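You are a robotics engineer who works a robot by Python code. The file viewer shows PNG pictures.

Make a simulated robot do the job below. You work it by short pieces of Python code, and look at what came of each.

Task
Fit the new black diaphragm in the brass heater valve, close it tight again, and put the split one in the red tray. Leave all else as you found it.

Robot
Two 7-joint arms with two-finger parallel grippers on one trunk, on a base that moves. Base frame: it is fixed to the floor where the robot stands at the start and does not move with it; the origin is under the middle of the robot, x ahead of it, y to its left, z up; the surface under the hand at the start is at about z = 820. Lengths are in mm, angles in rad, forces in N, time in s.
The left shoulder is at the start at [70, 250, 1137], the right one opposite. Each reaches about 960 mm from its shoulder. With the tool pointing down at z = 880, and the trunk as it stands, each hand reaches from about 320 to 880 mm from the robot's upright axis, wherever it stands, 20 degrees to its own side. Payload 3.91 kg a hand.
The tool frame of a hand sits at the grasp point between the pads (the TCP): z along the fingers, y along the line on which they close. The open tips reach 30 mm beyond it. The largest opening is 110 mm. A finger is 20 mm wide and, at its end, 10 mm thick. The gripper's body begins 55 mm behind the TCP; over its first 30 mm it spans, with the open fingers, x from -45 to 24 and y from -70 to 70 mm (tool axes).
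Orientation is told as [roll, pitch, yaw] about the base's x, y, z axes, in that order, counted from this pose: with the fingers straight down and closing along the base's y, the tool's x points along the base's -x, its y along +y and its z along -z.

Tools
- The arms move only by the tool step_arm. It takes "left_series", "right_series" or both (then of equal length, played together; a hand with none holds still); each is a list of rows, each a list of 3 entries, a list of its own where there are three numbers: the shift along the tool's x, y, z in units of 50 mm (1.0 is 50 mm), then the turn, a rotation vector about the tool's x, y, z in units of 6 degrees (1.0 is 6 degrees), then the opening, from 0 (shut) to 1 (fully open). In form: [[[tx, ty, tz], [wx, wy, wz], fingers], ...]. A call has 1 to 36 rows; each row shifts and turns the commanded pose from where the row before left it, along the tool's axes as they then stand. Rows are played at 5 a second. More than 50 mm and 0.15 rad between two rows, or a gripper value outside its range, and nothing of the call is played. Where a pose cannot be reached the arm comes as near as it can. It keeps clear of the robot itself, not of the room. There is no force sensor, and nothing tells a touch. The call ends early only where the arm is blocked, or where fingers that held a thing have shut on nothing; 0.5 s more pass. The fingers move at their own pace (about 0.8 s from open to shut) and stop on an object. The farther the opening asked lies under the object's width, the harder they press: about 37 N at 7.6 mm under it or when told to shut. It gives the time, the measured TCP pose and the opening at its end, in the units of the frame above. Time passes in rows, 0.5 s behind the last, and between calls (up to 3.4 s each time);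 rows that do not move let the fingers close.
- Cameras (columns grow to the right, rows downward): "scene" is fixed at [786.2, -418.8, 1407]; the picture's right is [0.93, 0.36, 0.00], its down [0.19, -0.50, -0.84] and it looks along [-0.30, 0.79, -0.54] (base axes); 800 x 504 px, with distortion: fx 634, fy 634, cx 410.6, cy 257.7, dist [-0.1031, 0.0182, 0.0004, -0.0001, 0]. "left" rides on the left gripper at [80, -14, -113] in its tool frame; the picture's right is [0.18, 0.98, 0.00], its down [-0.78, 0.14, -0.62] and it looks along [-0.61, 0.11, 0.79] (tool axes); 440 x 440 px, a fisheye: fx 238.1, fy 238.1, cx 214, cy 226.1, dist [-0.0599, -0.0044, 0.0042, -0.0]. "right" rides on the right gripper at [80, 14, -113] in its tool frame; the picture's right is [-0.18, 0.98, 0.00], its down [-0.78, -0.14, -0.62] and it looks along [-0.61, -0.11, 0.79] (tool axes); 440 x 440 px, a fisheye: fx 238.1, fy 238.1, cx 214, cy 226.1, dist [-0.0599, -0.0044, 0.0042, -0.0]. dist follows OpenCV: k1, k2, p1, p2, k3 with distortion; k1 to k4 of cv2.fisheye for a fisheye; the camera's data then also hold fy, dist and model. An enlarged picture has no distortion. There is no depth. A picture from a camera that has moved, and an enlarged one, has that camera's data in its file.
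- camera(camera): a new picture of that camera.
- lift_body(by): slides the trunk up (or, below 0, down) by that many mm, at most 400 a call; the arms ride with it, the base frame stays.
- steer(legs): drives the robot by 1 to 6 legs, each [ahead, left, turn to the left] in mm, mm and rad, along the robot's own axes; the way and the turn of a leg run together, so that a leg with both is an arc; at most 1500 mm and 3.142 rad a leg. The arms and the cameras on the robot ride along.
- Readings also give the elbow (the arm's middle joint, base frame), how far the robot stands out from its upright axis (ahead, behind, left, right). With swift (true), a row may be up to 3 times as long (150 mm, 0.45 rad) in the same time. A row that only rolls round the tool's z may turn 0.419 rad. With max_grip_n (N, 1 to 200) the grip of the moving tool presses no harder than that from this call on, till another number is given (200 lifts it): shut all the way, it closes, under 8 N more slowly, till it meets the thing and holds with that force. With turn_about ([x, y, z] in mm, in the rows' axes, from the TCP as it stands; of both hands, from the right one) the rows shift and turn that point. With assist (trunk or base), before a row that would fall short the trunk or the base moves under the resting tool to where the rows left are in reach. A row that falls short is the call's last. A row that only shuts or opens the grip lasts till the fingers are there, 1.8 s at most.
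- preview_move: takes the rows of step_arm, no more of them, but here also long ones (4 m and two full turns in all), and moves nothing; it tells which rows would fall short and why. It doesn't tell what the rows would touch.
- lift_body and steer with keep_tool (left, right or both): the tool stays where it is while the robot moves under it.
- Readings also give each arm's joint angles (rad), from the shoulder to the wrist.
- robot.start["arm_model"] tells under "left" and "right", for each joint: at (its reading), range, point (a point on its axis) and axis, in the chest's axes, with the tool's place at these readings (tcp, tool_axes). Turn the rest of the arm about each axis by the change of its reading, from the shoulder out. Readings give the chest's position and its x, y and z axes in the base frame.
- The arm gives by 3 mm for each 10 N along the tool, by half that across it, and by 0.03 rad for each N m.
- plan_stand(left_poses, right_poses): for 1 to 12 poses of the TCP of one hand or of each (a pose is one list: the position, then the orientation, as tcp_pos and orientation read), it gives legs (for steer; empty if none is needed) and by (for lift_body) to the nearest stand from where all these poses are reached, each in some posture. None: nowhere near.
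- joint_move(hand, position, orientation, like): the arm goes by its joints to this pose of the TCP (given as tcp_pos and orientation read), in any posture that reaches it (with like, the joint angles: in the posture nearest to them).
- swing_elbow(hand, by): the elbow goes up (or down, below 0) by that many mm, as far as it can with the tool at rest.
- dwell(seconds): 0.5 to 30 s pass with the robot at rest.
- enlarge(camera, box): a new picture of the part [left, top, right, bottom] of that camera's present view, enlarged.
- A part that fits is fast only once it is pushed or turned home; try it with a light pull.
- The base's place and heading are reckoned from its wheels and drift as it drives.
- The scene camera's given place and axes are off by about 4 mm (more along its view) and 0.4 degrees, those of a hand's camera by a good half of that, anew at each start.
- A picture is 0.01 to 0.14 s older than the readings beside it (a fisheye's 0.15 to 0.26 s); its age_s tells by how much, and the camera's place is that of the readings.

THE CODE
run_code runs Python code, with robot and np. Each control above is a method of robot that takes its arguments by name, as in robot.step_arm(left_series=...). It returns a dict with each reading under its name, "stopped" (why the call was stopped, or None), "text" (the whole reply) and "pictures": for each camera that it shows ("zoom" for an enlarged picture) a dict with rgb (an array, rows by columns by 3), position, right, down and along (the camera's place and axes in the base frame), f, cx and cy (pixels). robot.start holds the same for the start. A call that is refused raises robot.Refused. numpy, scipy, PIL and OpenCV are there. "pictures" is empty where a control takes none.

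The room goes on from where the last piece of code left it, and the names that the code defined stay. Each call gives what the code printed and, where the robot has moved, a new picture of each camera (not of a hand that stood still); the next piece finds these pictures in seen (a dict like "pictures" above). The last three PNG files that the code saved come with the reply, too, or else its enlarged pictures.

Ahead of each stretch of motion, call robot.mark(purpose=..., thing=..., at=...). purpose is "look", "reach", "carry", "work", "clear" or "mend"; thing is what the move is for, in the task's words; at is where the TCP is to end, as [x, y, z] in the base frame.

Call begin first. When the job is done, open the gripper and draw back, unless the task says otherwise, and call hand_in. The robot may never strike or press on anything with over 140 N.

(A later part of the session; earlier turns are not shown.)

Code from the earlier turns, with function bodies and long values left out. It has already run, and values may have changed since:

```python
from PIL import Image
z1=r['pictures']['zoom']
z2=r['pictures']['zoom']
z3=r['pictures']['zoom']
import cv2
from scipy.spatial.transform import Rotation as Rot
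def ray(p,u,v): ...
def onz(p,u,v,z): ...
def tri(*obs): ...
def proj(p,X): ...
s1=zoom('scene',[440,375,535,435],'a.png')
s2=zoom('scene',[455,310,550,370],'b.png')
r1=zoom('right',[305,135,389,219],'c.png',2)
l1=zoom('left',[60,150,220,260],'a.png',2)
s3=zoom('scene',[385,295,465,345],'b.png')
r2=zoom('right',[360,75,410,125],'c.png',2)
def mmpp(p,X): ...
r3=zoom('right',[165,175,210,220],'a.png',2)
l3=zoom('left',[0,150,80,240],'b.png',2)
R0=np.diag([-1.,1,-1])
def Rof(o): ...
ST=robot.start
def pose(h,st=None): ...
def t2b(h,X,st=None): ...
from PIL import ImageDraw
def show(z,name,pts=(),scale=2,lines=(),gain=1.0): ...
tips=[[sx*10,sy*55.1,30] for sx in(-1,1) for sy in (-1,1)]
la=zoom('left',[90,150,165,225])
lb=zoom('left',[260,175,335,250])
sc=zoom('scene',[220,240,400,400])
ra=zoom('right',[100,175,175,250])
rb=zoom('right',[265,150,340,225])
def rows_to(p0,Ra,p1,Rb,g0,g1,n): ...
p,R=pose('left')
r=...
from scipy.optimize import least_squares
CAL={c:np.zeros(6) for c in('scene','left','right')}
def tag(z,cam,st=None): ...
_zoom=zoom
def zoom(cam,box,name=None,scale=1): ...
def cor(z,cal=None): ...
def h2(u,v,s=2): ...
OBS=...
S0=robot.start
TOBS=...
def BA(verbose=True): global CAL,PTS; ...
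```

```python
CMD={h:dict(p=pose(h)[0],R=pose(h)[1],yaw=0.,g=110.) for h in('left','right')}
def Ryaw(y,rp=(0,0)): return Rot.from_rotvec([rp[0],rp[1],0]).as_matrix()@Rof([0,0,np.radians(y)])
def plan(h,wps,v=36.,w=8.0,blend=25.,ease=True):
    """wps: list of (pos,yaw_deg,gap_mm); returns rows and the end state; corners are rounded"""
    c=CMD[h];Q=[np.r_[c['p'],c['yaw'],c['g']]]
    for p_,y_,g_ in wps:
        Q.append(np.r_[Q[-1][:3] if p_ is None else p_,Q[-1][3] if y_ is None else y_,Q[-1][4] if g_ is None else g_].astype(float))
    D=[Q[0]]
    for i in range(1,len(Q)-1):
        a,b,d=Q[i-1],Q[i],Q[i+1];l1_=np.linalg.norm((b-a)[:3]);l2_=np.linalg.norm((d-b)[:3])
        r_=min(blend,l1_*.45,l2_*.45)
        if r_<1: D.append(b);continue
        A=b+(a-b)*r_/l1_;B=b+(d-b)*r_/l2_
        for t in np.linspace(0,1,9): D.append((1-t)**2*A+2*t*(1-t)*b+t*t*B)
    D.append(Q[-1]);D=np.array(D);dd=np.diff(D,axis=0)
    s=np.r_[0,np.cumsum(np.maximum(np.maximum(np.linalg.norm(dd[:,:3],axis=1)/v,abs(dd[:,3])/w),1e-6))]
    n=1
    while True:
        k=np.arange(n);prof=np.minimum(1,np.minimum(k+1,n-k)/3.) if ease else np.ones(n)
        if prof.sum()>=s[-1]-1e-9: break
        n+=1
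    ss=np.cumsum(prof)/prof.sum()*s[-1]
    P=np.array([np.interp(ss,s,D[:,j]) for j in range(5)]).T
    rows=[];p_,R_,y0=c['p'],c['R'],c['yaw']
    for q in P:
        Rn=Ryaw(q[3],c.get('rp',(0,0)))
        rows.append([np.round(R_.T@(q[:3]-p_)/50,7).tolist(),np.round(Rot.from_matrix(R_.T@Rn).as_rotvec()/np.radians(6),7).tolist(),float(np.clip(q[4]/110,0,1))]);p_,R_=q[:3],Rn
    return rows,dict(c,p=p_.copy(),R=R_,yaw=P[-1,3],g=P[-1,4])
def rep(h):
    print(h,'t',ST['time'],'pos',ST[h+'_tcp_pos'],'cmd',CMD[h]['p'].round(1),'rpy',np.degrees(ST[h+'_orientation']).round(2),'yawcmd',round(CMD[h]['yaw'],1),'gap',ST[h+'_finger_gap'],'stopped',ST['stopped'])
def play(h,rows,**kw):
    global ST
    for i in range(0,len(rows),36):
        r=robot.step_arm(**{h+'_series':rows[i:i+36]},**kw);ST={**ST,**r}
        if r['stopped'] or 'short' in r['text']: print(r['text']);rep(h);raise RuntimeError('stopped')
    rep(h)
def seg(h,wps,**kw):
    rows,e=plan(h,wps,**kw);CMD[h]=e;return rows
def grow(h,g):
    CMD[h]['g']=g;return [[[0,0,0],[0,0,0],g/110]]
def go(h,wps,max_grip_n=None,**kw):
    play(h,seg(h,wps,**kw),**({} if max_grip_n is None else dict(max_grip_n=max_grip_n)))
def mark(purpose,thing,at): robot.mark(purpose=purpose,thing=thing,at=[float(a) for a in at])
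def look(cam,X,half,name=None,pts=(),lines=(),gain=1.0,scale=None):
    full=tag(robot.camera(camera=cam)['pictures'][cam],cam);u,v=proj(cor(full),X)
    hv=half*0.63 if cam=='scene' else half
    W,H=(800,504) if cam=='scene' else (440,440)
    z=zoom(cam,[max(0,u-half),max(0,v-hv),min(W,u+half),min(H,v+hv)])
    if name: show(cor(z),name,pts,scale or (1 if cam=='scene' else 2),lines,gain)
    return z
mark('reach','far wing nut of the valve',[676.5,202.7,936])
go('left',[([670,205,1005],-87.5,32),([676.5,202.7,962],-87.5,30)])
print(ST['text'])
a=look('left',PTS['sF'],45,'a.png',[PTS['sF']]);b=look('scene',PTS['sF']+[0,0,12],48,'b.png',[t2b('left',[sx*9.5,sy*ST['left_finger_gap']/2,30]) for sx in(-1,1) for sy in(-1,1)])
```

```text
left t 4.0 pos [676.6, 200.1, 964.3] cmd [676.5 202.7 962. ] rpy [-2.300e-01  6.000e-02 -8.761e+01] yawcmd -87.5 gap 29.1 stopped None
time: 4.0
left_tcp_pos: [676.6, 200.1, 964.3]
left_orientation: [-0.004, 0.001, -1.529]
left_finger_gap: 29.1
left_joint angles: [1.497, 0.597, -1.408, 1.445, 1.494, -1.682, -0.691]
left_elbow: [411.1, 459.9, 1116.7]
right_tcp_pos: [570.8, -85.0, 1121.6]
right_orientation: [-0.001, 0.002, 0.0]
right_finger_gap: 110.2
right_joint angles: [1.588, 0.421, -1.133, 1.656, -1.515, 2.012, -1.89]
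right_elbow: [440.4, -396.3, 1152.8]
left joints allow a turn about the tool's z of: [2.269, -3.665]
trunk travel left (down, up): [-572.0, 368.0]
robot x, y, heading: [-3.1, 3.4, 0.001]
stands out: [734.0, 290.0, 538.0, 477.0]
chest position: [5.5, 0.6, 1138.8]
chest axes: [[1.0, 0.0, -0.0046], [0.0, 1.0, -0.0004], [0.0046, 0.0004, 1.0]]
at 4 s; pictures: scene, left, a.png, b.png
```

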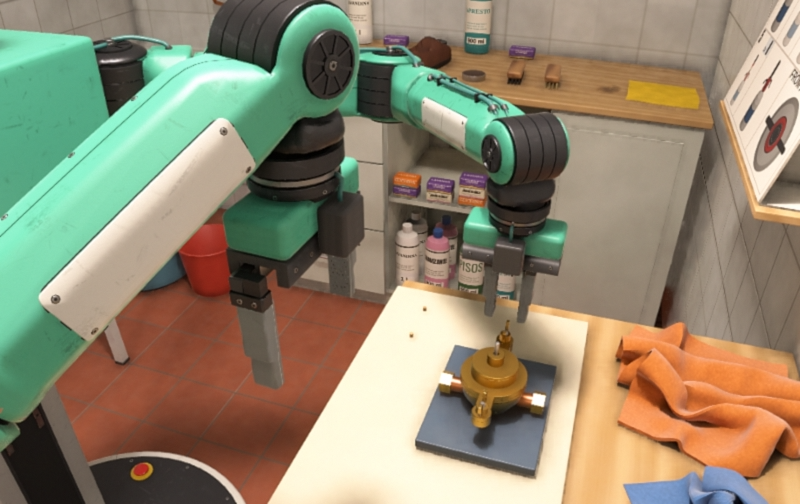

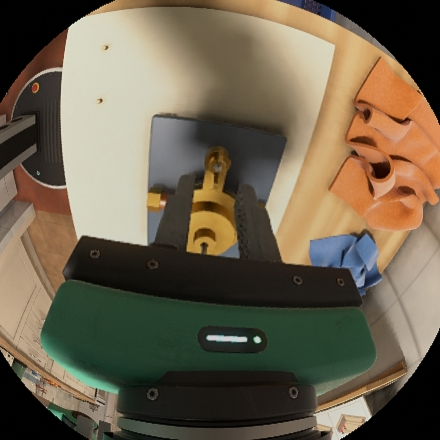

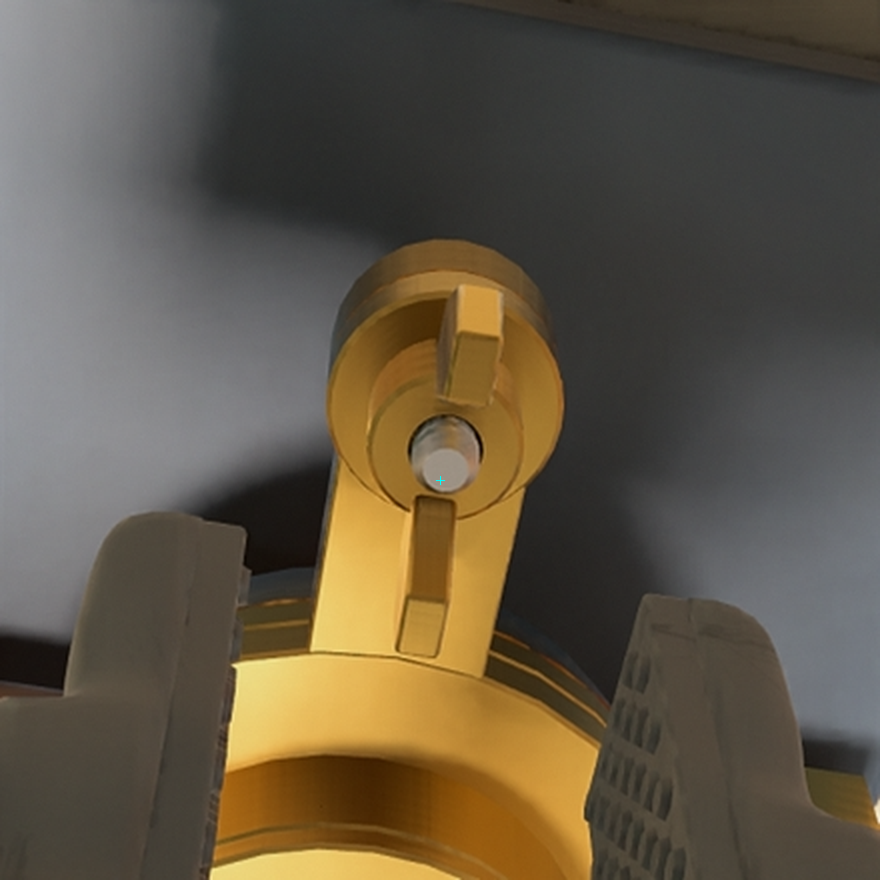

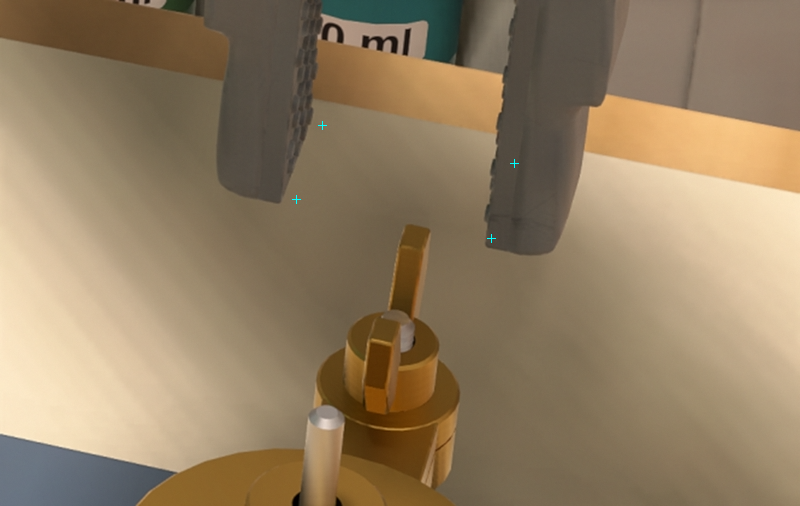

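```python
S1=dict(ST)
OBS+=[('sF',a,h2(444,467)),('sF',b,(395,317)),('pin',b,(326,412))]
TOBS+=[('left',S1,(1,-1),a,h2(246,527)),('left',S1,(1,1),a,h2(644,593)),('left',S1,(-1,-1),b,(281,202)),('left',S1,(-1,1),b,(486,247))]
def BA(verbose=True):
    global CAL,PTS,OFF
    names=sorted({o[0] for o in OBS})
    keys=sorted({tuple(z['tp']) for _,z,_ in OBS if 'tp' in z}|{tuple(pose(h,st)[0]) for h,st,*_ in TOBS})
    x0=np.concatenate([np.zeros(18),[9.5,.8]]+[tri(*[(cor(z),*uv) for n_,z,uv in OBS if n_==n])[0] for n in names]+[np.zeros(6*len(keys))]);m=20+3*len(names)
    def un(x): return {c:x[6*i:6*i+6] for i,c in enumerate(('scene','left','right'))},{n:x[20+3*i:23+3*i] for i,n in enumerate(names)},{k:x[m+6*i:m+6*i+6] for i,k in enumerate(keys)}
    def e(z,uv,X,cal,off):
        o,d=ray(cor(z,cal),*uv)
        if 'tp' in z:
            f=off[tuple(z['tp'])];o=o+f[:3]+np.cross(f[3:],o-z['tp']);d=d+np.cross(f[3:],d)
        return np.cross(X-o,d),np.linalg.norm(X-o)
    def res(x,pr=False):
        cal,P,off=un(x);out=[cal['scene'][:3]/4,cal['scene'][3:]/.006]
        for c in('left','right'): out+=[cal[c][:3]/2.2,cal[c][3:]/.004]
        for f in off.values(): out+=[f[:3]/.7,f[3:]/.002]
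        for n,z,uv in OBS:
            v,L=e(z,uv,P[n],cal,off);out.append(v/(0.2 if z['cam']=='scene' else 0.05+L*0.0008))
            if pr: print(n,z['cam'],round(np.linalg.norm(v),2),end='; ')
        for h,st,(sx,sy),z,uv in TOBS:
            X=t2b(h,[sx*x[18],sy*(st[h+'_finger_gap']/2+x[19]),30],st);tp=pose(h,st)[0];f=off[tuple(tp)]
            v,L=e(z,uv,X+f[:3]+np.cross(f[3:],X-tp),cal,off);out.append(v/0.3)
            if pr: print('tip',h,z['cam'],round(np.linalg.norm(v),2),end='; ')
        return np.concatenate(out)
    s=least_squares(res,x0,x_scale='jac');CAL,PTS,OFF=un(s.x)
    if verbose:
        res(s.x,True);print('\nhalfw',s.x[18:20])
        for c in CAL: print(c,CAL[c][:3].round(2),np.degrees(CAL[c][3:]).round(2))
        for n in PTS: print(n,PTS[n].round(1))
        for k in OFF: print(np.array(k),OFF[k][:3].round(2),np.degrees(OFF[k][3:]).round(2))
np.set_printoptions(suppress=True)
BA()
A,B=cor(a),cor(b)
print('outer wing top',tri((A,*h2(479,312)),(B,416,237)),'inner',tri((A,*h2(423,628)),(B,383,330)))
print('hub top',tri((A,*h2(446,447)),(B,392,342)),'ear top',tri((A,*h2(446,411)),(B,387,388)))
c=look('left',(PTS['pN']+PTS['pF'])/2,40,'a.png',[PTS['pN'],PTS['pF']])
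d=look('left',PTS['pin']-[0,0,15],40,'b.png',[PTS['pin']])
r=robot.camera(camera='left');print(r['text'])
```

```text
sN scene 0.05; sN right 0.71; sN right 0.55; sF scene 0.13; sF right 0.2; pin scene 0.04; pin right 0.26; pN scene 0.01; pN left 0.13; pN right 0.18; pF scene 0.04; pF left 0.22; pF right 0.15; knob right 0.09; knob left 0.18; sF left 0.29; sF scene 0.24; pin scene 0.05; tip left left 0.38; tip left left 0.4; tip left left 0.49; tip left left 0.29; tip right right 0.15; tip right right 0.1; tip right right 0.06; tip right right 0.2; tip right scene 0.14; tip right scene 0.24; tip right scene 0.02; tip left left 0.5; tip left left 0.44; tip left scene 0.5; tip left scene 0.42; 
halfw [9.59550129 0.73300962]
scene [-2.43 -4.47  3.5 ] [ 0.43  0.03 -0.32]
left [ 1.15 -0.46 -1.95] [ 0.18 -0.02 -0.02]
right [ 2.1  -1.57 -3.87] [ 0.11  0.12 -0.13]
knob [ 716.1 -167.1  848.4]
pF [535.3 300.5 840.2]
pN [538.2 235.7 840.2]
pin [680.  138.6 940. ]
sF [676.8 204.2 906.2]
sN [682.7  72.6 905.9]
[ 441.1  313.7 1093.9] [-0.04 -0.1  -0.04] [-0.04 -0.    0.06]
[ 570.8  -84.6 1121.3] [ 0.44  0.46 -0.02] [ 0.02  0.02 -0.01]
[676.6 200.1 964.3] [-0.33 -0.22 -0.05] [ 0.   -0.02 -0.04]
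outer wing top (array([676.2, 219.9, 910.2]), [0.1, 0.1]) inner (array([677.6, 192.2, 913.2]), [0.1, 0.1])
hub top (array([677.1, 204.2, 901.5]), [0.1, 0.1]) ear top (array([677.1, 203.9, 892.7]), [0.1, 0.1])
taken
at 4 s; pictures: a.png, b.png
```

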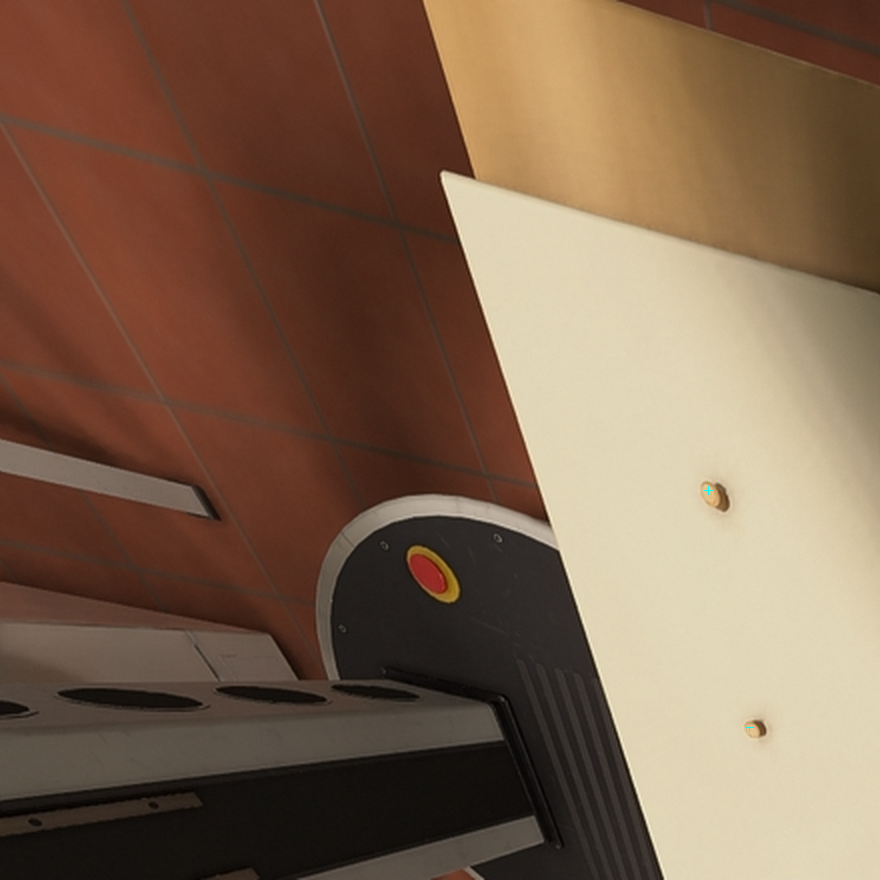

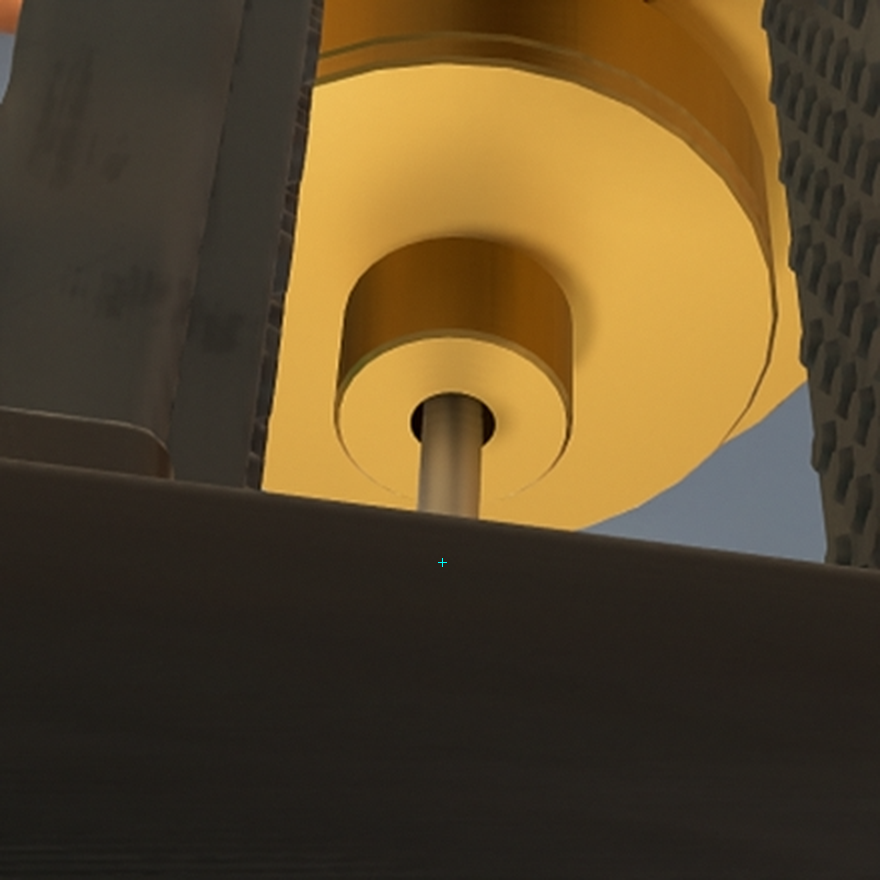

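```python
OBS+=[('pF',c,h2(707,493)),('pN',c,h2(749,729)),('boss',d,h2(453,422)),('boss',s2,(345,365)),('boss',r1,h2(410,543))]
BA()
def onplane(p,u,v,X0,n):
    o,d=ray(p,u,v);return o+d*((X0-o)@n)/(d@n)
ax=PTS['sF']-PTS['sN'];ax[2]=0;ax/=np.linalg.norm(ax);nx=np.array([ax[1],-ax[0],0])
print(np.degrees(np.arctan2(-ax[0],ax[1])))
Image.fromarray(rb['rgb'][170:240,255:355]).resize((1000,700),Image.BICUBIC).save('a.png')
for uv in [(598,403),(645,428),(679,421),(667,397),(625,382),(600,386)]:
    X=onplane(cor(rb),*h2(*uv),PTS['sN']-2*nx,nx);print(uv,((X-PTS['sN'])@ax).round(1),X[2].round(1))
```

```text
sN scene 0.07; sN right 0.75; sN right 0.5; sF scene 0.09; sF right 0.37; pin scene 0.03; pin right 0.15; pN scene 0.01; pN left 0.14; pN right 0.16; pF scene 0.04; pF left 0.28; pF right 0.18; knob right 0.1; knob left 0.2; sF left 0.21; sF scene 0.21; pin scene 0.04; pF left 0.11; pN left 0.05; boss left 0.09; boss scene 0.11; boss right 0.41; tip left left 0.42; tip left left 0.44; tip left left 0.47; tip left left 0.27; tip right right 0.15; tip right right 0.1; tip right right 0.06; tip right right 0.2; tip right scene 0.09; tip right scene 0.28; tip right scene 0.05; tip left left 0.47; tip left left 0.44; tip left scene 0.58; tip left scene 0.44; 
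halfw [9.59765898 0.73614086]
scene [-1.6  -5.01  3.79] [ 0.44  0.1  -0.3 ]
left [ 1.15 -0.39 -1.88] [ 0.18 -0.02  0.01]
right [ 2.   -1.52 -3.91] [ 0.12  0.16 -0.13]
boss [679.9 138.5 923.3]
knob [ 715.4 -167.   849.1]
pF [535.1 300.  840.9]
pN [538.  235.5 840.7]
pin [680.  138.7 940. ]
sF [676.7 204.5 906.1]
sN [682.6  72.6 905.9]
[ 441.1  313.7 1093.9] [ 0.02 -0.32 -0.06] [-0.06 -0.01  0.05]
[ 570.8  -84.6 1121.3] [0.43 0.43 0.08] [ 0.03  0.03 -0.01]
[676.6 200.1 964.3] [-0.39  0.04 -0.14] [ 0.01 -0.05 -0.05]
2.5605830548549373
(598, 403) 5.1 903.2
(645, 428) 8.5 914.0
(679, 421) 14.0 913.8
(667, 397) 15.4 905.5
(625, 382) 11.5 898.0
(600, 386) 7.5 897.7
at 4 s; pictures: a.png
```

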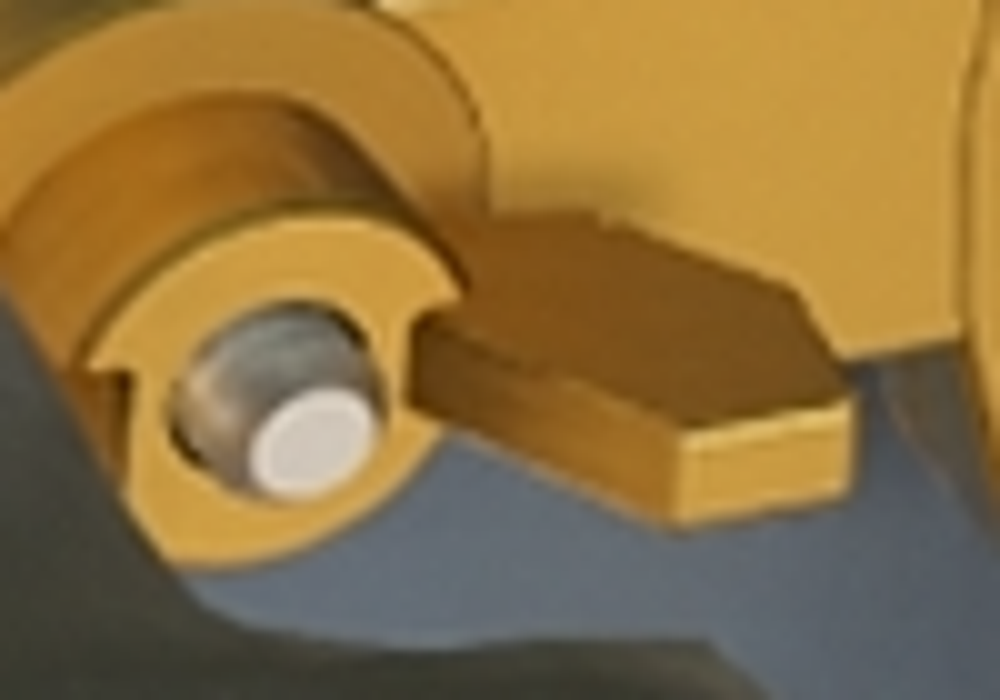

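```python
def sync(h): CMD[h]['p']=pose(h)[0]
def tipsof(h): return [t2b(h,[sx*9.6,sy*(ST[h+'_finger_gap']/2+.7),30]) for sx in(-1,1) for sy in(-1,1)]
sync('left')
go('left',[([677,204.4,937],-87.5,13)],v=20)
a=look('left',PTS['sF'],40,'a.png',[PTS['sF']]+tipsof('left'));b=look('scene',PTS['sF']+[0,0,5],48,'b.png',tipsof('left'))
```

```text
left t 5.4 pos [677.0, 204.4, 935.7] cmd [677.  204.4 937. ] rpy [  0.     0.06 -87.72] yawcmd -87.5 gap 12.3 stopped None
at 5 s; pictures: scene, left, a.png, b.png
```

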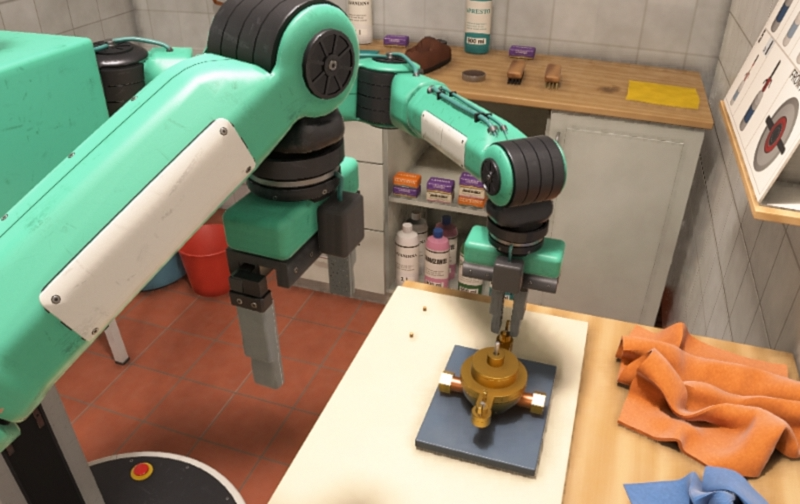

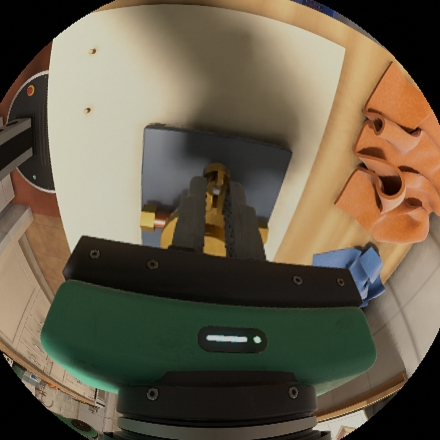

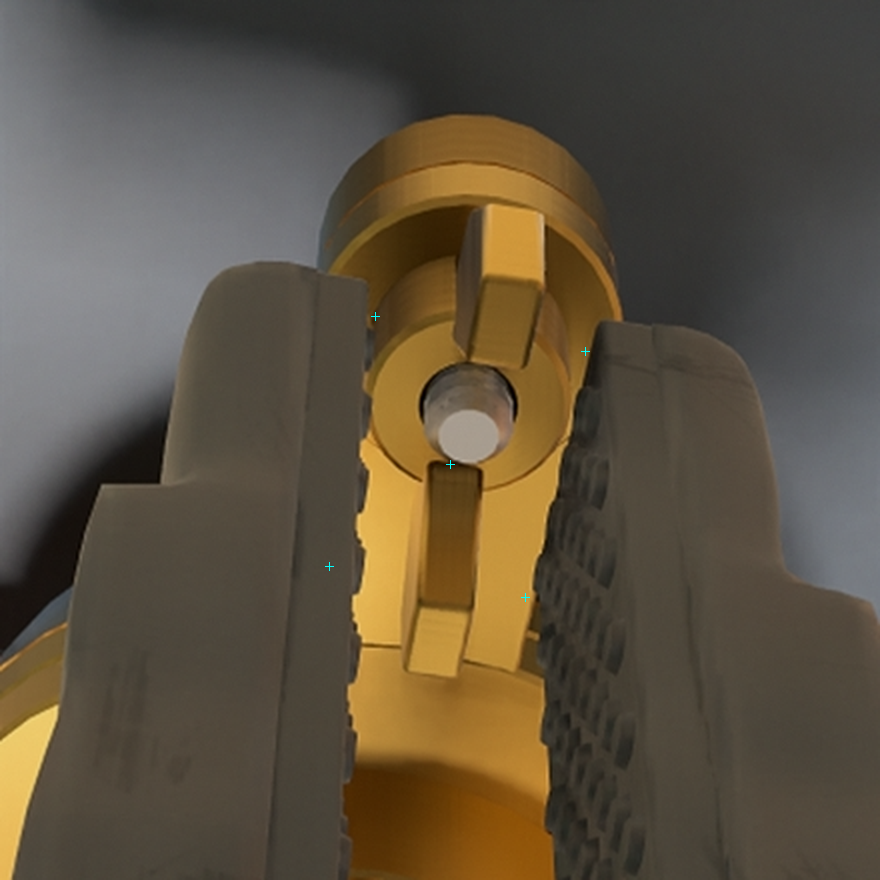

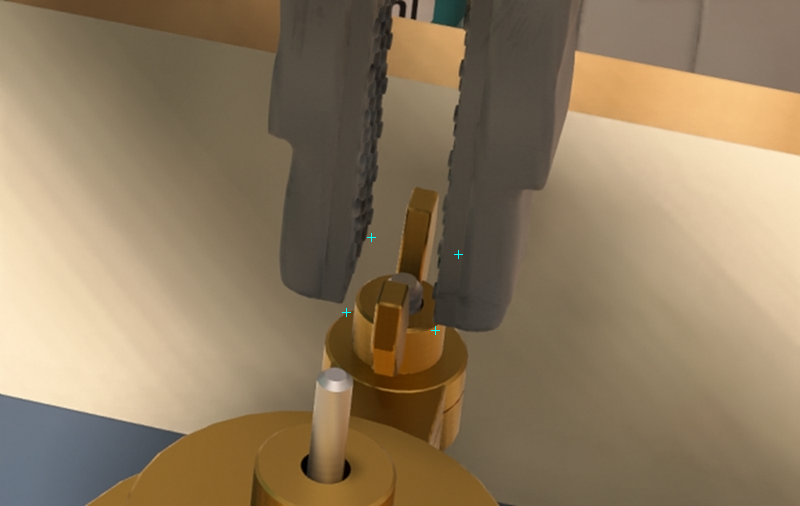

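```python
def mount(pic,h,st):
    p,R=pose(h,st);return R.T@(pic['position']-p),R.T@np.c_[pic['right'],pic['down'],pic['along']]
print(mount(S0['pictures']['left'],'left',S0))
print(mount(S1['pictures']['left'],'left',S1))
print(mount(ST['pictures']['left'],'left',ST))
print(a['position'],ST['pictures']['left']['position'],seen['left']['position'],robot.camera(camera='left')['pictures']['left']['position'])
print(c['position'],S1['pictures']['left']['position'],OBS[15][1]['position'])
print(robot.camera(camera='left').keys())
a2=look('left',PTS['sF'],40,'a.png',[PTS['sF']]+tipsof('left'));b2=look('scene',PTS['sF']+[0,0,5],48,'b.png',tipsof('left'))
print(a2['position'],a2['age_s'])
```

```text
(array([  79.82692027,  -14.42029276, -112.4202293 ]), array([[ 0.17601642, -0.77612392, -0.6054977 ],
       [ 0.98437651,  0.13832333,  0.10869535],
       [-0.00062398, -0.61517643,  0.7883949 ]]))
Traceback (most recent call last):
  File "code12", line 4, in <module>
    print(mount(S1['pictures']['left'],'left',S1))
                ~~~~~~~~~~~~~~^^^^^^^^
KeyError: 'left'
at 5 s; pictures: none, as the robot has not moved
```

```python
print(mount(seen['left'],'left',ST))
r=robot.camera(camera='left');print(r.keys())
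print(a['position'],seen['left']['position'],r['pictures']['left']['position'])
print(c['position'],OBS[15][1]['position'],t2b('left',[79.8,-14.4,-112.4],S1),t2b('left',[79.8,-14.4,-112.4]))
a2=look('left',PTS['sF'],40,'a.png',[PTS['sF']]+tipsof('left'));b2=look('scene',PTS['sF']+[0,0,5],48,'b.png',tipsof('left'))
print(a2['position'],a2['age_s'])
print(mount(S0['pictures']['right'],'right',S0))
```

```text
(array([  81.57636485,  -15.07081612, -112.21847976]), array([[ 0.17949972, -0.77624699, -0.60434269],
       [ 0.98382051,  0.14190431,  0.10997421],
       [ 0.0003795 , -0.61427655,  0.78909605]]))
dict_keys(['stopped', 'text', 'taken', 'pictures'])
[ 658.7  285.2 1048. ] [ 658.7  285.2 1048. ] [ 658.7  285.2 1048. ]
[ 658.6  278.4 1077. ] [ 658.6  278.4 1077. ] [ 659.33222205  279.13500823 1076.83644441] [ 659.44096631  283.4515501  1048.17974379]
[ 658.7  285.2 1048. ] 0.215
(array([  81.12723805,   14.68645465, -113.55271594]), array([[-0.17830024, -0.77476845, -0.60657599],
       [ 0.98399945, -0.14101648, -0.10911256],
       [-0.0010406 , -0.61641006,  0.78749793]]))
at 5 s; pictures: a.png, b.png
```

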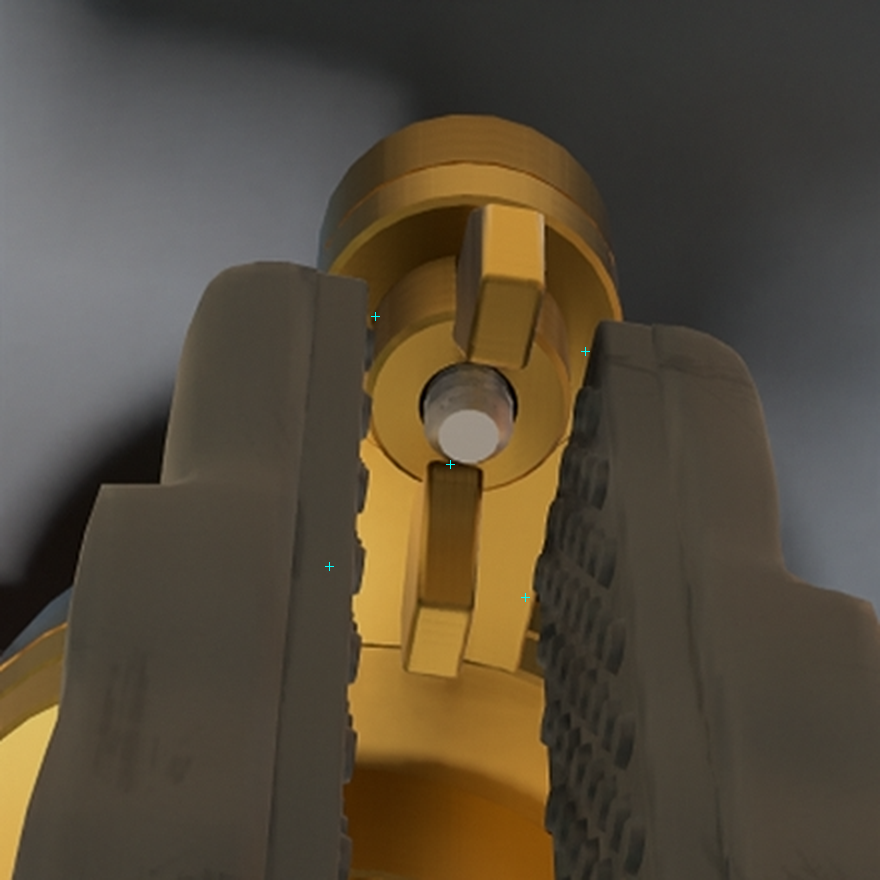

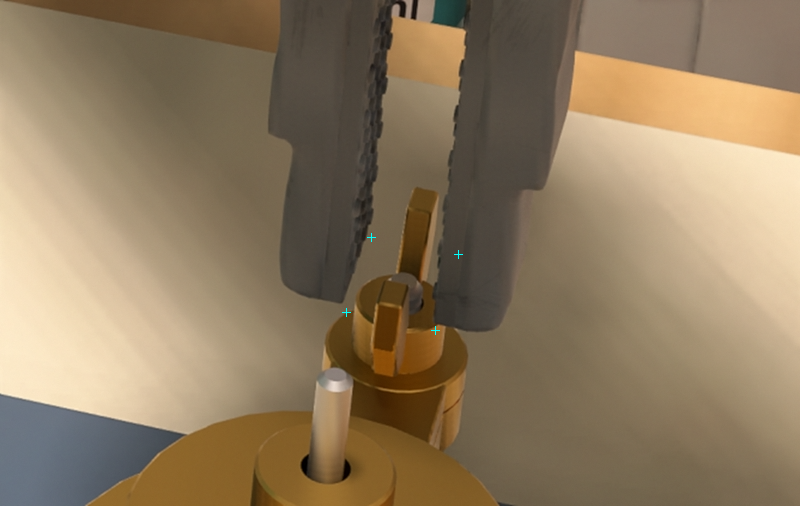

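```python
def axes(p): return np.c_[p['right'],p['down'],p['along']]
print(axes(a)-axes(seen['left']))
def ortho(M):
    U,_,V=np.linalg.svd(M);return U@V
ML=ortho(np.array([[.178,-.7757,-.6055],[.984,.1404,.1093],[0,-.6153,.7883]]));MR=np.diag([1,-1,1])@ML@np.diag([-1,1,1])
MNT={'left':(np.array([80,-14.4,-113.]),ML),'right':(np.array([80,14.4,-113.]),MR)}
def tag(z,cam,st=None):
    z['cam']=cam
    if cam!='scene':
        if 'raw' not in z: z['raw']=(z['position'].copy(),axes(z))
        p,R=pose(cam,st);m,M=MNT[cam]
        Rc=ortho(z['raw'][1]@M.T);Rf=ortho(R+Rc);pc=z['raw'][0]-Rf@m;pf=(p+pc)/2
        z['tp'],z['tR'],z['pc']=pf,Rf,pc;z['position']=pf+Rf@m
        z['right'],z['down'],z['along']=(Rf@M).T;z['gap']=(st or ST)[cam+'_finger_gap']
        LAST[cam]=z
    return z
LAST={}
aS1=OBS[15][1]
for z in(z2,z3,r1,r2,r3,ra,rb): tag(z,'right',S0)
for z in(l1,l3,la,lb): tag(z,'left',S0)
for z in(aS1,c,d): tag(z,'left',S1)
S2=dict(ST);tag(a,'left',S2);aS2=a
# TOBS: (hand picture that gives the pose, corner, picture, pixel)
T2=[]
for h,st,s_,z,uv in TOBS: T2.append((la if (h=='left' and st is S0) else ra if h=='right' else aS1,s_,z,uv))
TOBS=T2+[(a,(1,-1),a,h2(367,280)),(a,(1,1),a,h2(598,320)),(a,(-1,-1),b,(343,303)),(a,(-1,1),b,(434,323))]
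OBS+=[('sF',a,h2(468,436)),('sF',b,(403,279))]
def tipsof(h):
    z=LAST[h];return [z['tp']+z['tR']@[sx*9.6,sy*(z['gap']/2+.9),30] for sx in(-1,1) for sy in(-1,1)]
def BA(verbose=True):
    global CAL,PTS,OFF
    names=sorted({o[0] for o in OBS})
    keys=sorted({tuple(z['tp']) for _,z,_ in OBS if 'tp' in z}|{tuple(t[0]['tp']) for t in TOBS})
    x0=np.concatenate([np.zeros(18),[9.5,.8]]+[tri(*[(cor(z),*uv) for n_,z,uv in OBS if n_==n])[0] for n in names]+[np.zeros(7*len(keys))]);m=20+3*len(names)
    def un(x): return {c:x[6*i:6*i+6] for i,c in enumerate(('scene','left','right'))},{n:x[20+3*i:23+3*i] for i,n in enumerate(names)},{k:x[m+7*i:m+7*i+7] for i,k in enumerate(keys)}
    cache={}
    def e(z,uv,X,cal,off):
        k=(id(z),uv)
        if k not in cache: cache[k]=ray(z,*uv)
        o,d=cache[k];c_=cal[z['cam']];R=z.get('tR',np.eye(3));o=o+R@c_[:3];w=R@c_[3:]
        if 'tp' in z:
            f=off[tuple(z['tp'])];o=o+f[:3]+np.cross(f[3:6],o-z['tp']);w=w+f[3:6]
        d=d+np.cross(w,d)
        return np.cross(X-o,d),np.linalg.norm(X-o)
    def res(x,pr=False):
        cal,P,off=un(x);out=[cal['scene'][:3]/4,cal['scene'][3:]/.006]
        for c in('left','right'): out+=[cal[c][:3]/2.2,cal[c][3:]/.004]
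        for f in off.values(): out+=[f[:3]/.5,f[3:6]/.0013,f[6:]/.3]
        for n,z,uv in OBS:
            v,L=e(z,uv,P[n],cal,off);out.append(v/(0.2 if z['cam']=='scene' else 0.05+L*0.0008))
            if pr and np.linalg.norm(v)>.3: print(n,z['cam'],round(np.linalg.norm(v),2),end='; ')
        for hz,(sx,sy),z,uv in TOBS:
            tp=hz['tp'];f=off[tuple(tp)];X=tp+hz['tR']@[sx*x[18],sy*(hz['gap']/2+x[19]+f[6]),30]
            v,L=e(z,uv,X+f[:3]+np.cross(f[3:6],X-tp),cal,off);out.append(v/0.25)
            if pr and np.linalg.norm(v)>.3: print('tip',hz['cam'],z['cam'],round(np.linalg.norm(v),2),end='; ')
        return np.concatenate(out)
    s=least_squares(res,x0,x_scale='jac');CAL,PTS,OFF=un(s.x)
    if verbose:
        res(s.x,True);print('\nhalfw',s.x[18:20],'cost',s.cost)
        for c in CAL: print(c,CAL[c][:3].round(2),np.degrees(CAL[c][3:]).round(2))
        for n in PTS: print(n,PTS[n].round(1))
        for k in OFF: print((np.array(k)+OFF[k][:3]).round(1),OFF[k][:3].round(2),np.degrees(OFF[k][3:6]).round(2),OFF[k][6].round(2))
BA()
```

```text
[[0. 0. 0.]
 [0. 0. 0.]
 [0. 0. 0.]]
sN right 0.76; sN right 0.5; sF right 0.46; pF left 0.32; knob left 0.32; boss right 0.37; tip left scene 0.36; tip left scene 0.37; tip left left 0.33; tip left scene 0.38; 
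halfw [9.6500251  0.83381418] cost 23.169876401645926
scene [-2.44 -5.45  5.25] [ 0.34  0.03 -0.36]
left [ 0.48 -1.05 -1.31] [0.07 0.07 0.03]
right [ 3.08 -1.03 -4.61] [ 0.14  0.12 -0.09]
boss [680.1 138.6 922.5]
knob [ 716.9 -168.5  845.9]
pF [535.2 300.4 839.7]
pN [538.  235.7 839.5]
pin [680.1 138.6 939.5]
sF [677.1 204.7 905.4]
sN [682.7  72.4 905.3]
[ 441.1  313.5 1093.5] [-0.11 -0.18 -0.08] [-0.03  0.01  0.03] -0.15
[ 570.7  -84.3 1121.4] [ 0.43  0.12 -0.16] [ 0.    0.   -0.03] -0.07
[676.2 199.9 963.8] [-0.04  0.24 -0.32] [ 0.01 -0.02 -0.04] -0.02
[676.4 205.1 935.8] [-0.25 -0.1   0.48] [-0.  0.  0.] 0.24
at 5 s; pictures: none, as the robot has not moved
```

```python
CMD['left']['p']=np.array([676.4,205.1,935.8])
def roll(h,deg,w=20.,g=None):
    c=CMD[h];n=1
    while True:
        k=np.arange(n);prof=np.minimum(1,np.minimum(k+1,n-k)/3.)
        if prof.sum()*w>=abs(deg): break
        n+=1
    if g is not None: c['g']=g
    c['yaw']+=deg;c['R']=Ryaw(c['yaw'],c.get('rp',(0,0)))
    return [[[0,0,0],[0,0,float(-deg*q/prof.sum()/6)],c['g']/110] for q in prof]
mark('work','far wing nut of the valve',[677,204.8,936.3])
play('left',seg('left',[([677,204.8,936.3],None,None)])+grow('left',0))
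a0=look('left',PTS['sF'],40,'c.png')
play('left',roll('left',180,w=15))
a=look('left',PTS['sF'],40,'a.png',[PTS['sF']]);b=look('scene',PTS['sF']+[0,0,5],48,'b.png',tipsof('left'))
```

```text
left t 6.1 pos [677.9, 204.5, 936.1] cmd [677.  204.8 936.3] rpy [ -0.11   0.06 -87.72] yawcmd -87.5 gap 3.0 stopped None
left t 9.3 pos [677.8, 203.9, 936.6] cmd [677.  204.8 936.3] rpy [-0.4   0.11 92.36] yawcmd 92.5 gap 3.0 stopped None
at 9 s; pictures: scene, left, c.png, a.png, b.png
```

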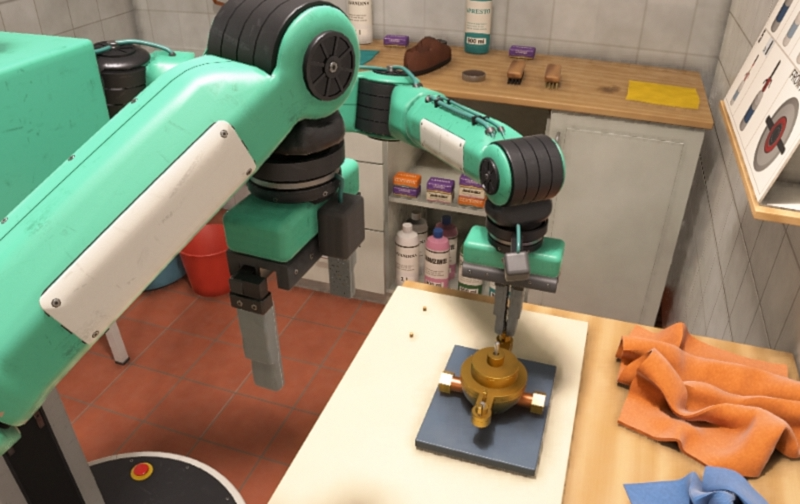

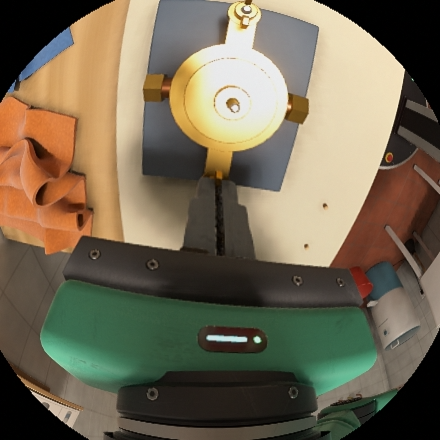

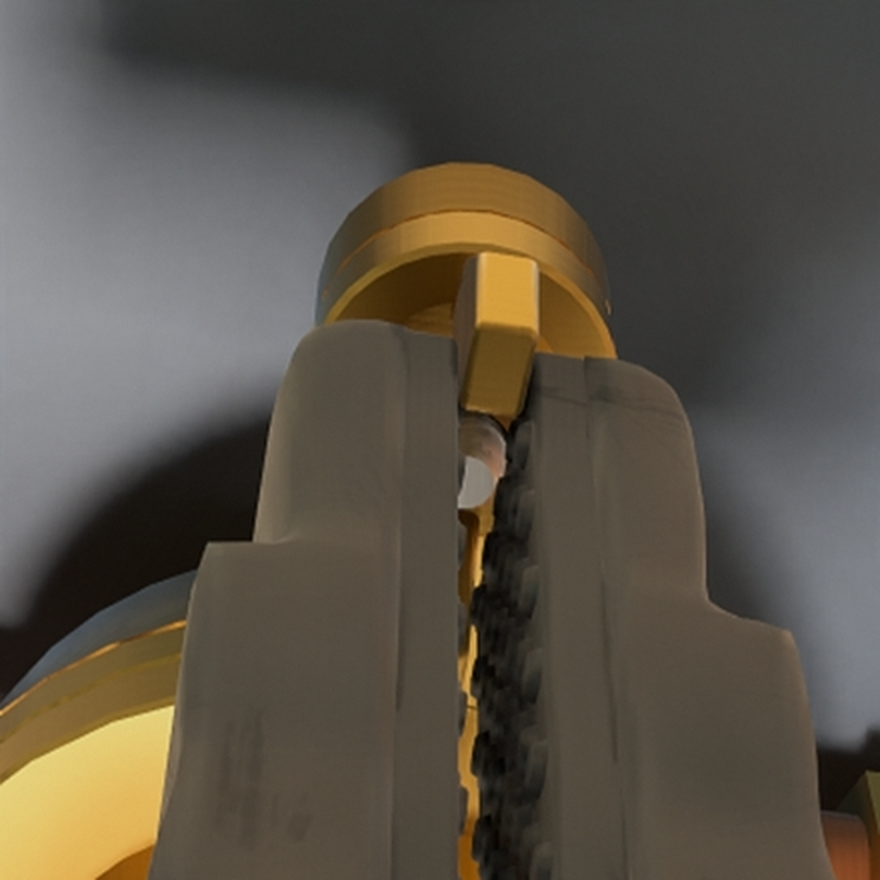

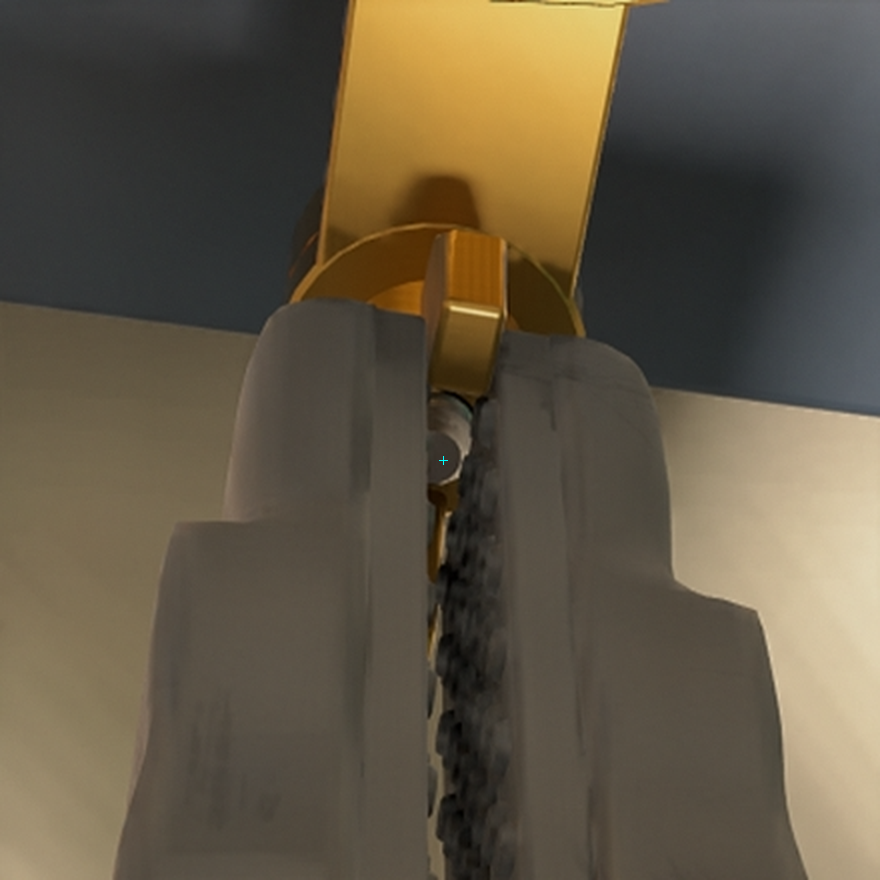

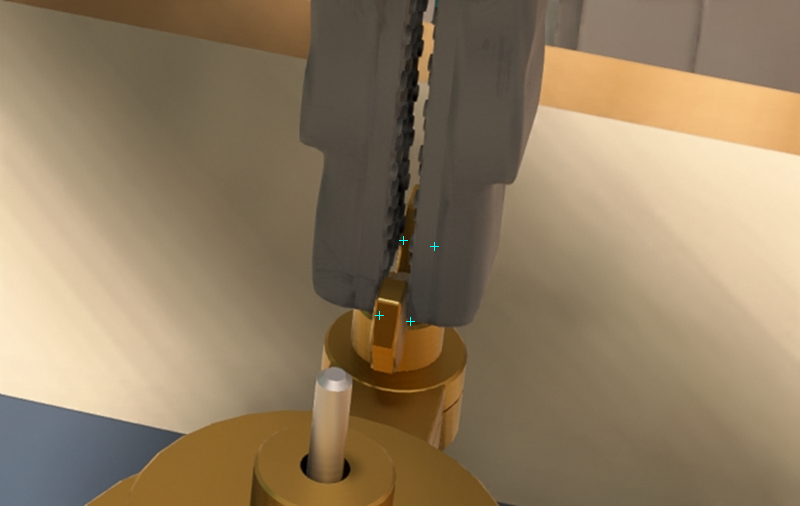

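```python
aS3=a;bS3=b
c=look('left',PTS['pin'],36,'a.png',[PTS['pin'],PTS['boss']])
d=look('left',PTS['sN'],36,'b.png',[PTS['sN']])
e=look('left',(PTS['pN']+PTS['pF'])/2,36,'c.png',[PTS['pN'],PTS['pF']])
print(a['tp'],a0['tp'])
def match(za,zb,u,v,hw,hh,sr=25,up=8):
    T=cv2.resize(za['rgb'][v-hh:v+hh,u-hw:u+hw],None,fx=up,fy=up,interpolation=cv2.INTER_CUBIC)
    ub,vb=u+zb['cx']-za['cx'],v+zb['cy']-za['cy'];ui,vi=int(round(ub)),int(round(vb))
    I=cv2.resize(zb['rgb'][vi-hh-sr:vi+hh+sr,ui-hw-sr:ui+hw+sr],None,fx=up,fy=up,interpolation=cv2.INTER_CUBIC)
    _,mx,_,loc=cv2.minMaxLoc(cv2.matchTemplate(I,T,cv2.TM_CCOEFF_NORMED))
    return round(loc[0]/up-sr+ui-ub,2),round(loc[1]/up-sr+vi-vb,2),round(mx,2)
bF0=b2
print(b2['f'],b['f'],b2['cx'],b['cx'],b2['cy'],b['cy'],match(b2,b,385,366,14,14),match(b2,b,334,385,22,22))
```

```text
[677.69900937 203.90933929 936.20574141] [678.26748094 204.71261919 936.02319551]
5196.1 5196.1 -378.6 -378.6 -322.6 -322.6 (-1.0, -2.75, 0.95) (-0.5, -0.5, 1.0)
at 9 s; pictures: a.png, b.png, c.png
```

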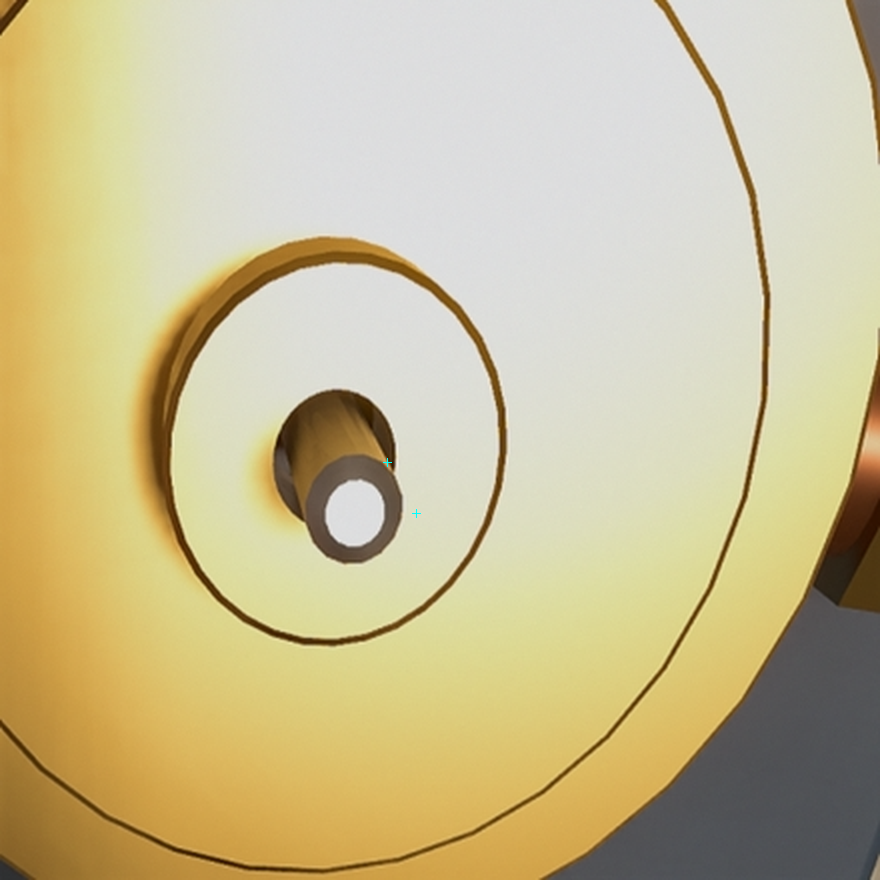

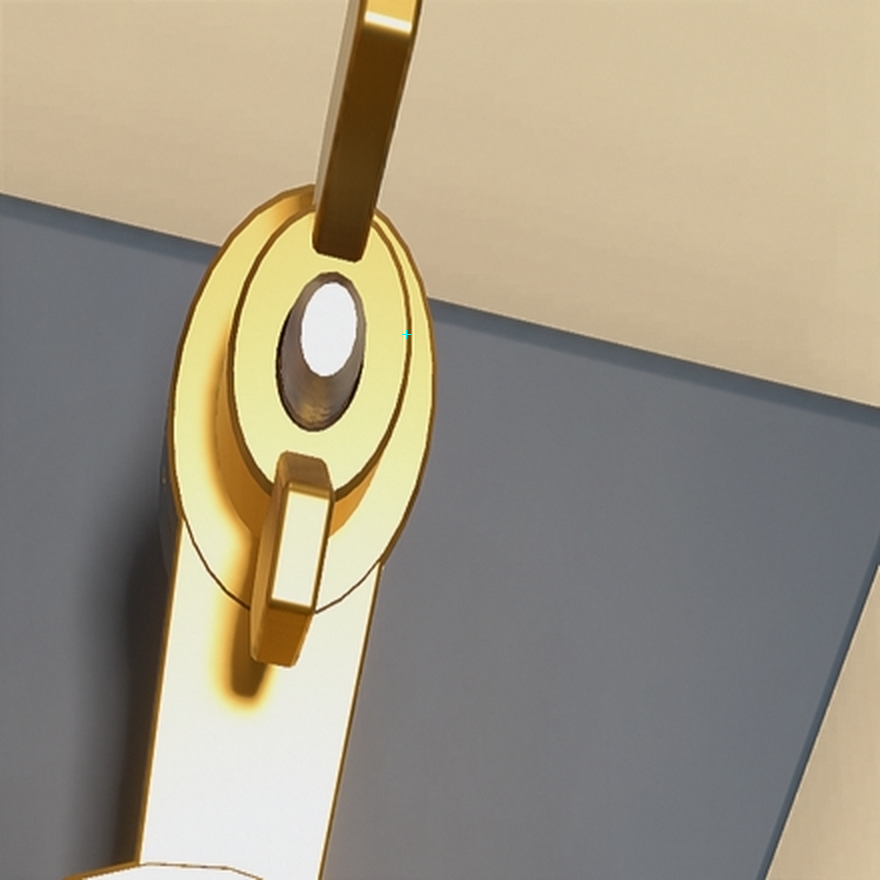

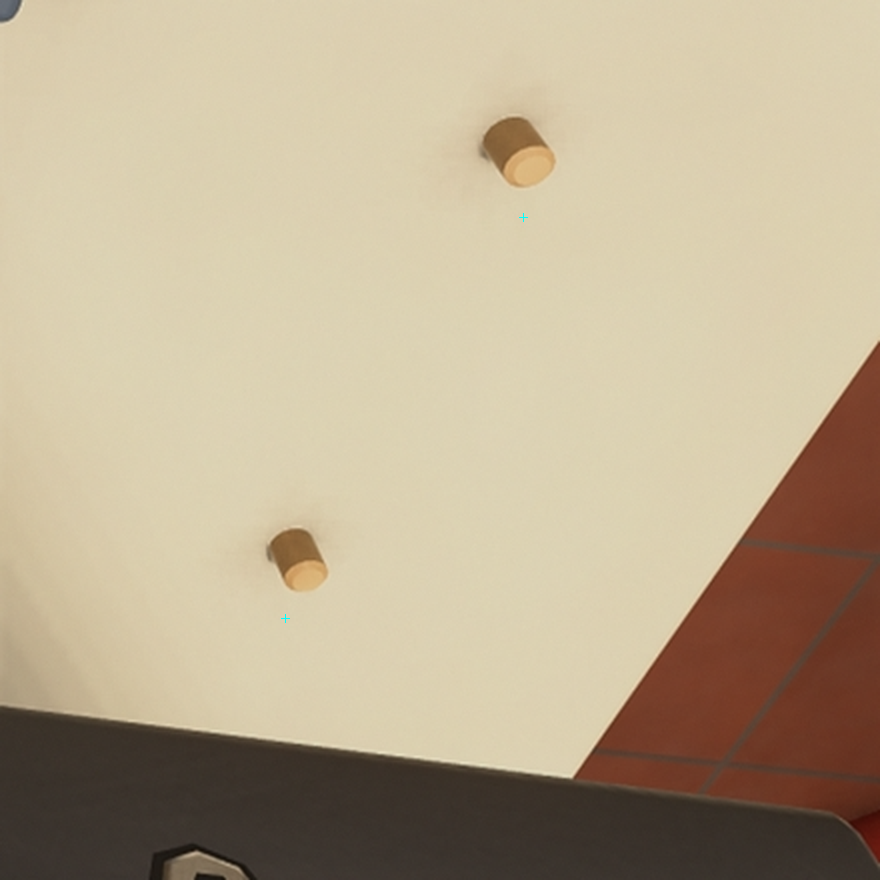

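```python
play('left',grow('left',41))
a=look('left',PTS['sF'],36,'a.png',[PTS['sF']]+tipsof('left'))
c=look('left',PTS['pin'],36,'b.png',[PTS['pin'],PTS['boss']])
b=look('scene',PTS['sF']+[0,0,5],48,'c.png',tipsof('left'))
print(match(b2,b,385,366,14,14),match(b2,b,422,200,18,18),match(b2,b,334,385,22,22),ST['left_joint angles'],S2['left_joint angles'])
```

```text
left t 10.1 pos [676.4, 205.2, 936.5] cmd [677.  204.8 936.3] rpy [ 0.11 -0.29 92.42] yawcmd 92.5 gap 41.3 stopped None
(-0.75, -2.62, 0.95) (0.0, -3.38, 0.93) (-0.5, -0.5, 0.99) [1.41, 0.602, -1.335, 1.45, 1.417, -1.698, 2.436] [1.471, 0.611, -1.438, 1.447, 1.477, -1.635, -0.702]
at 10 s; pictures: scene, left, a.png, b.png, c.png
```

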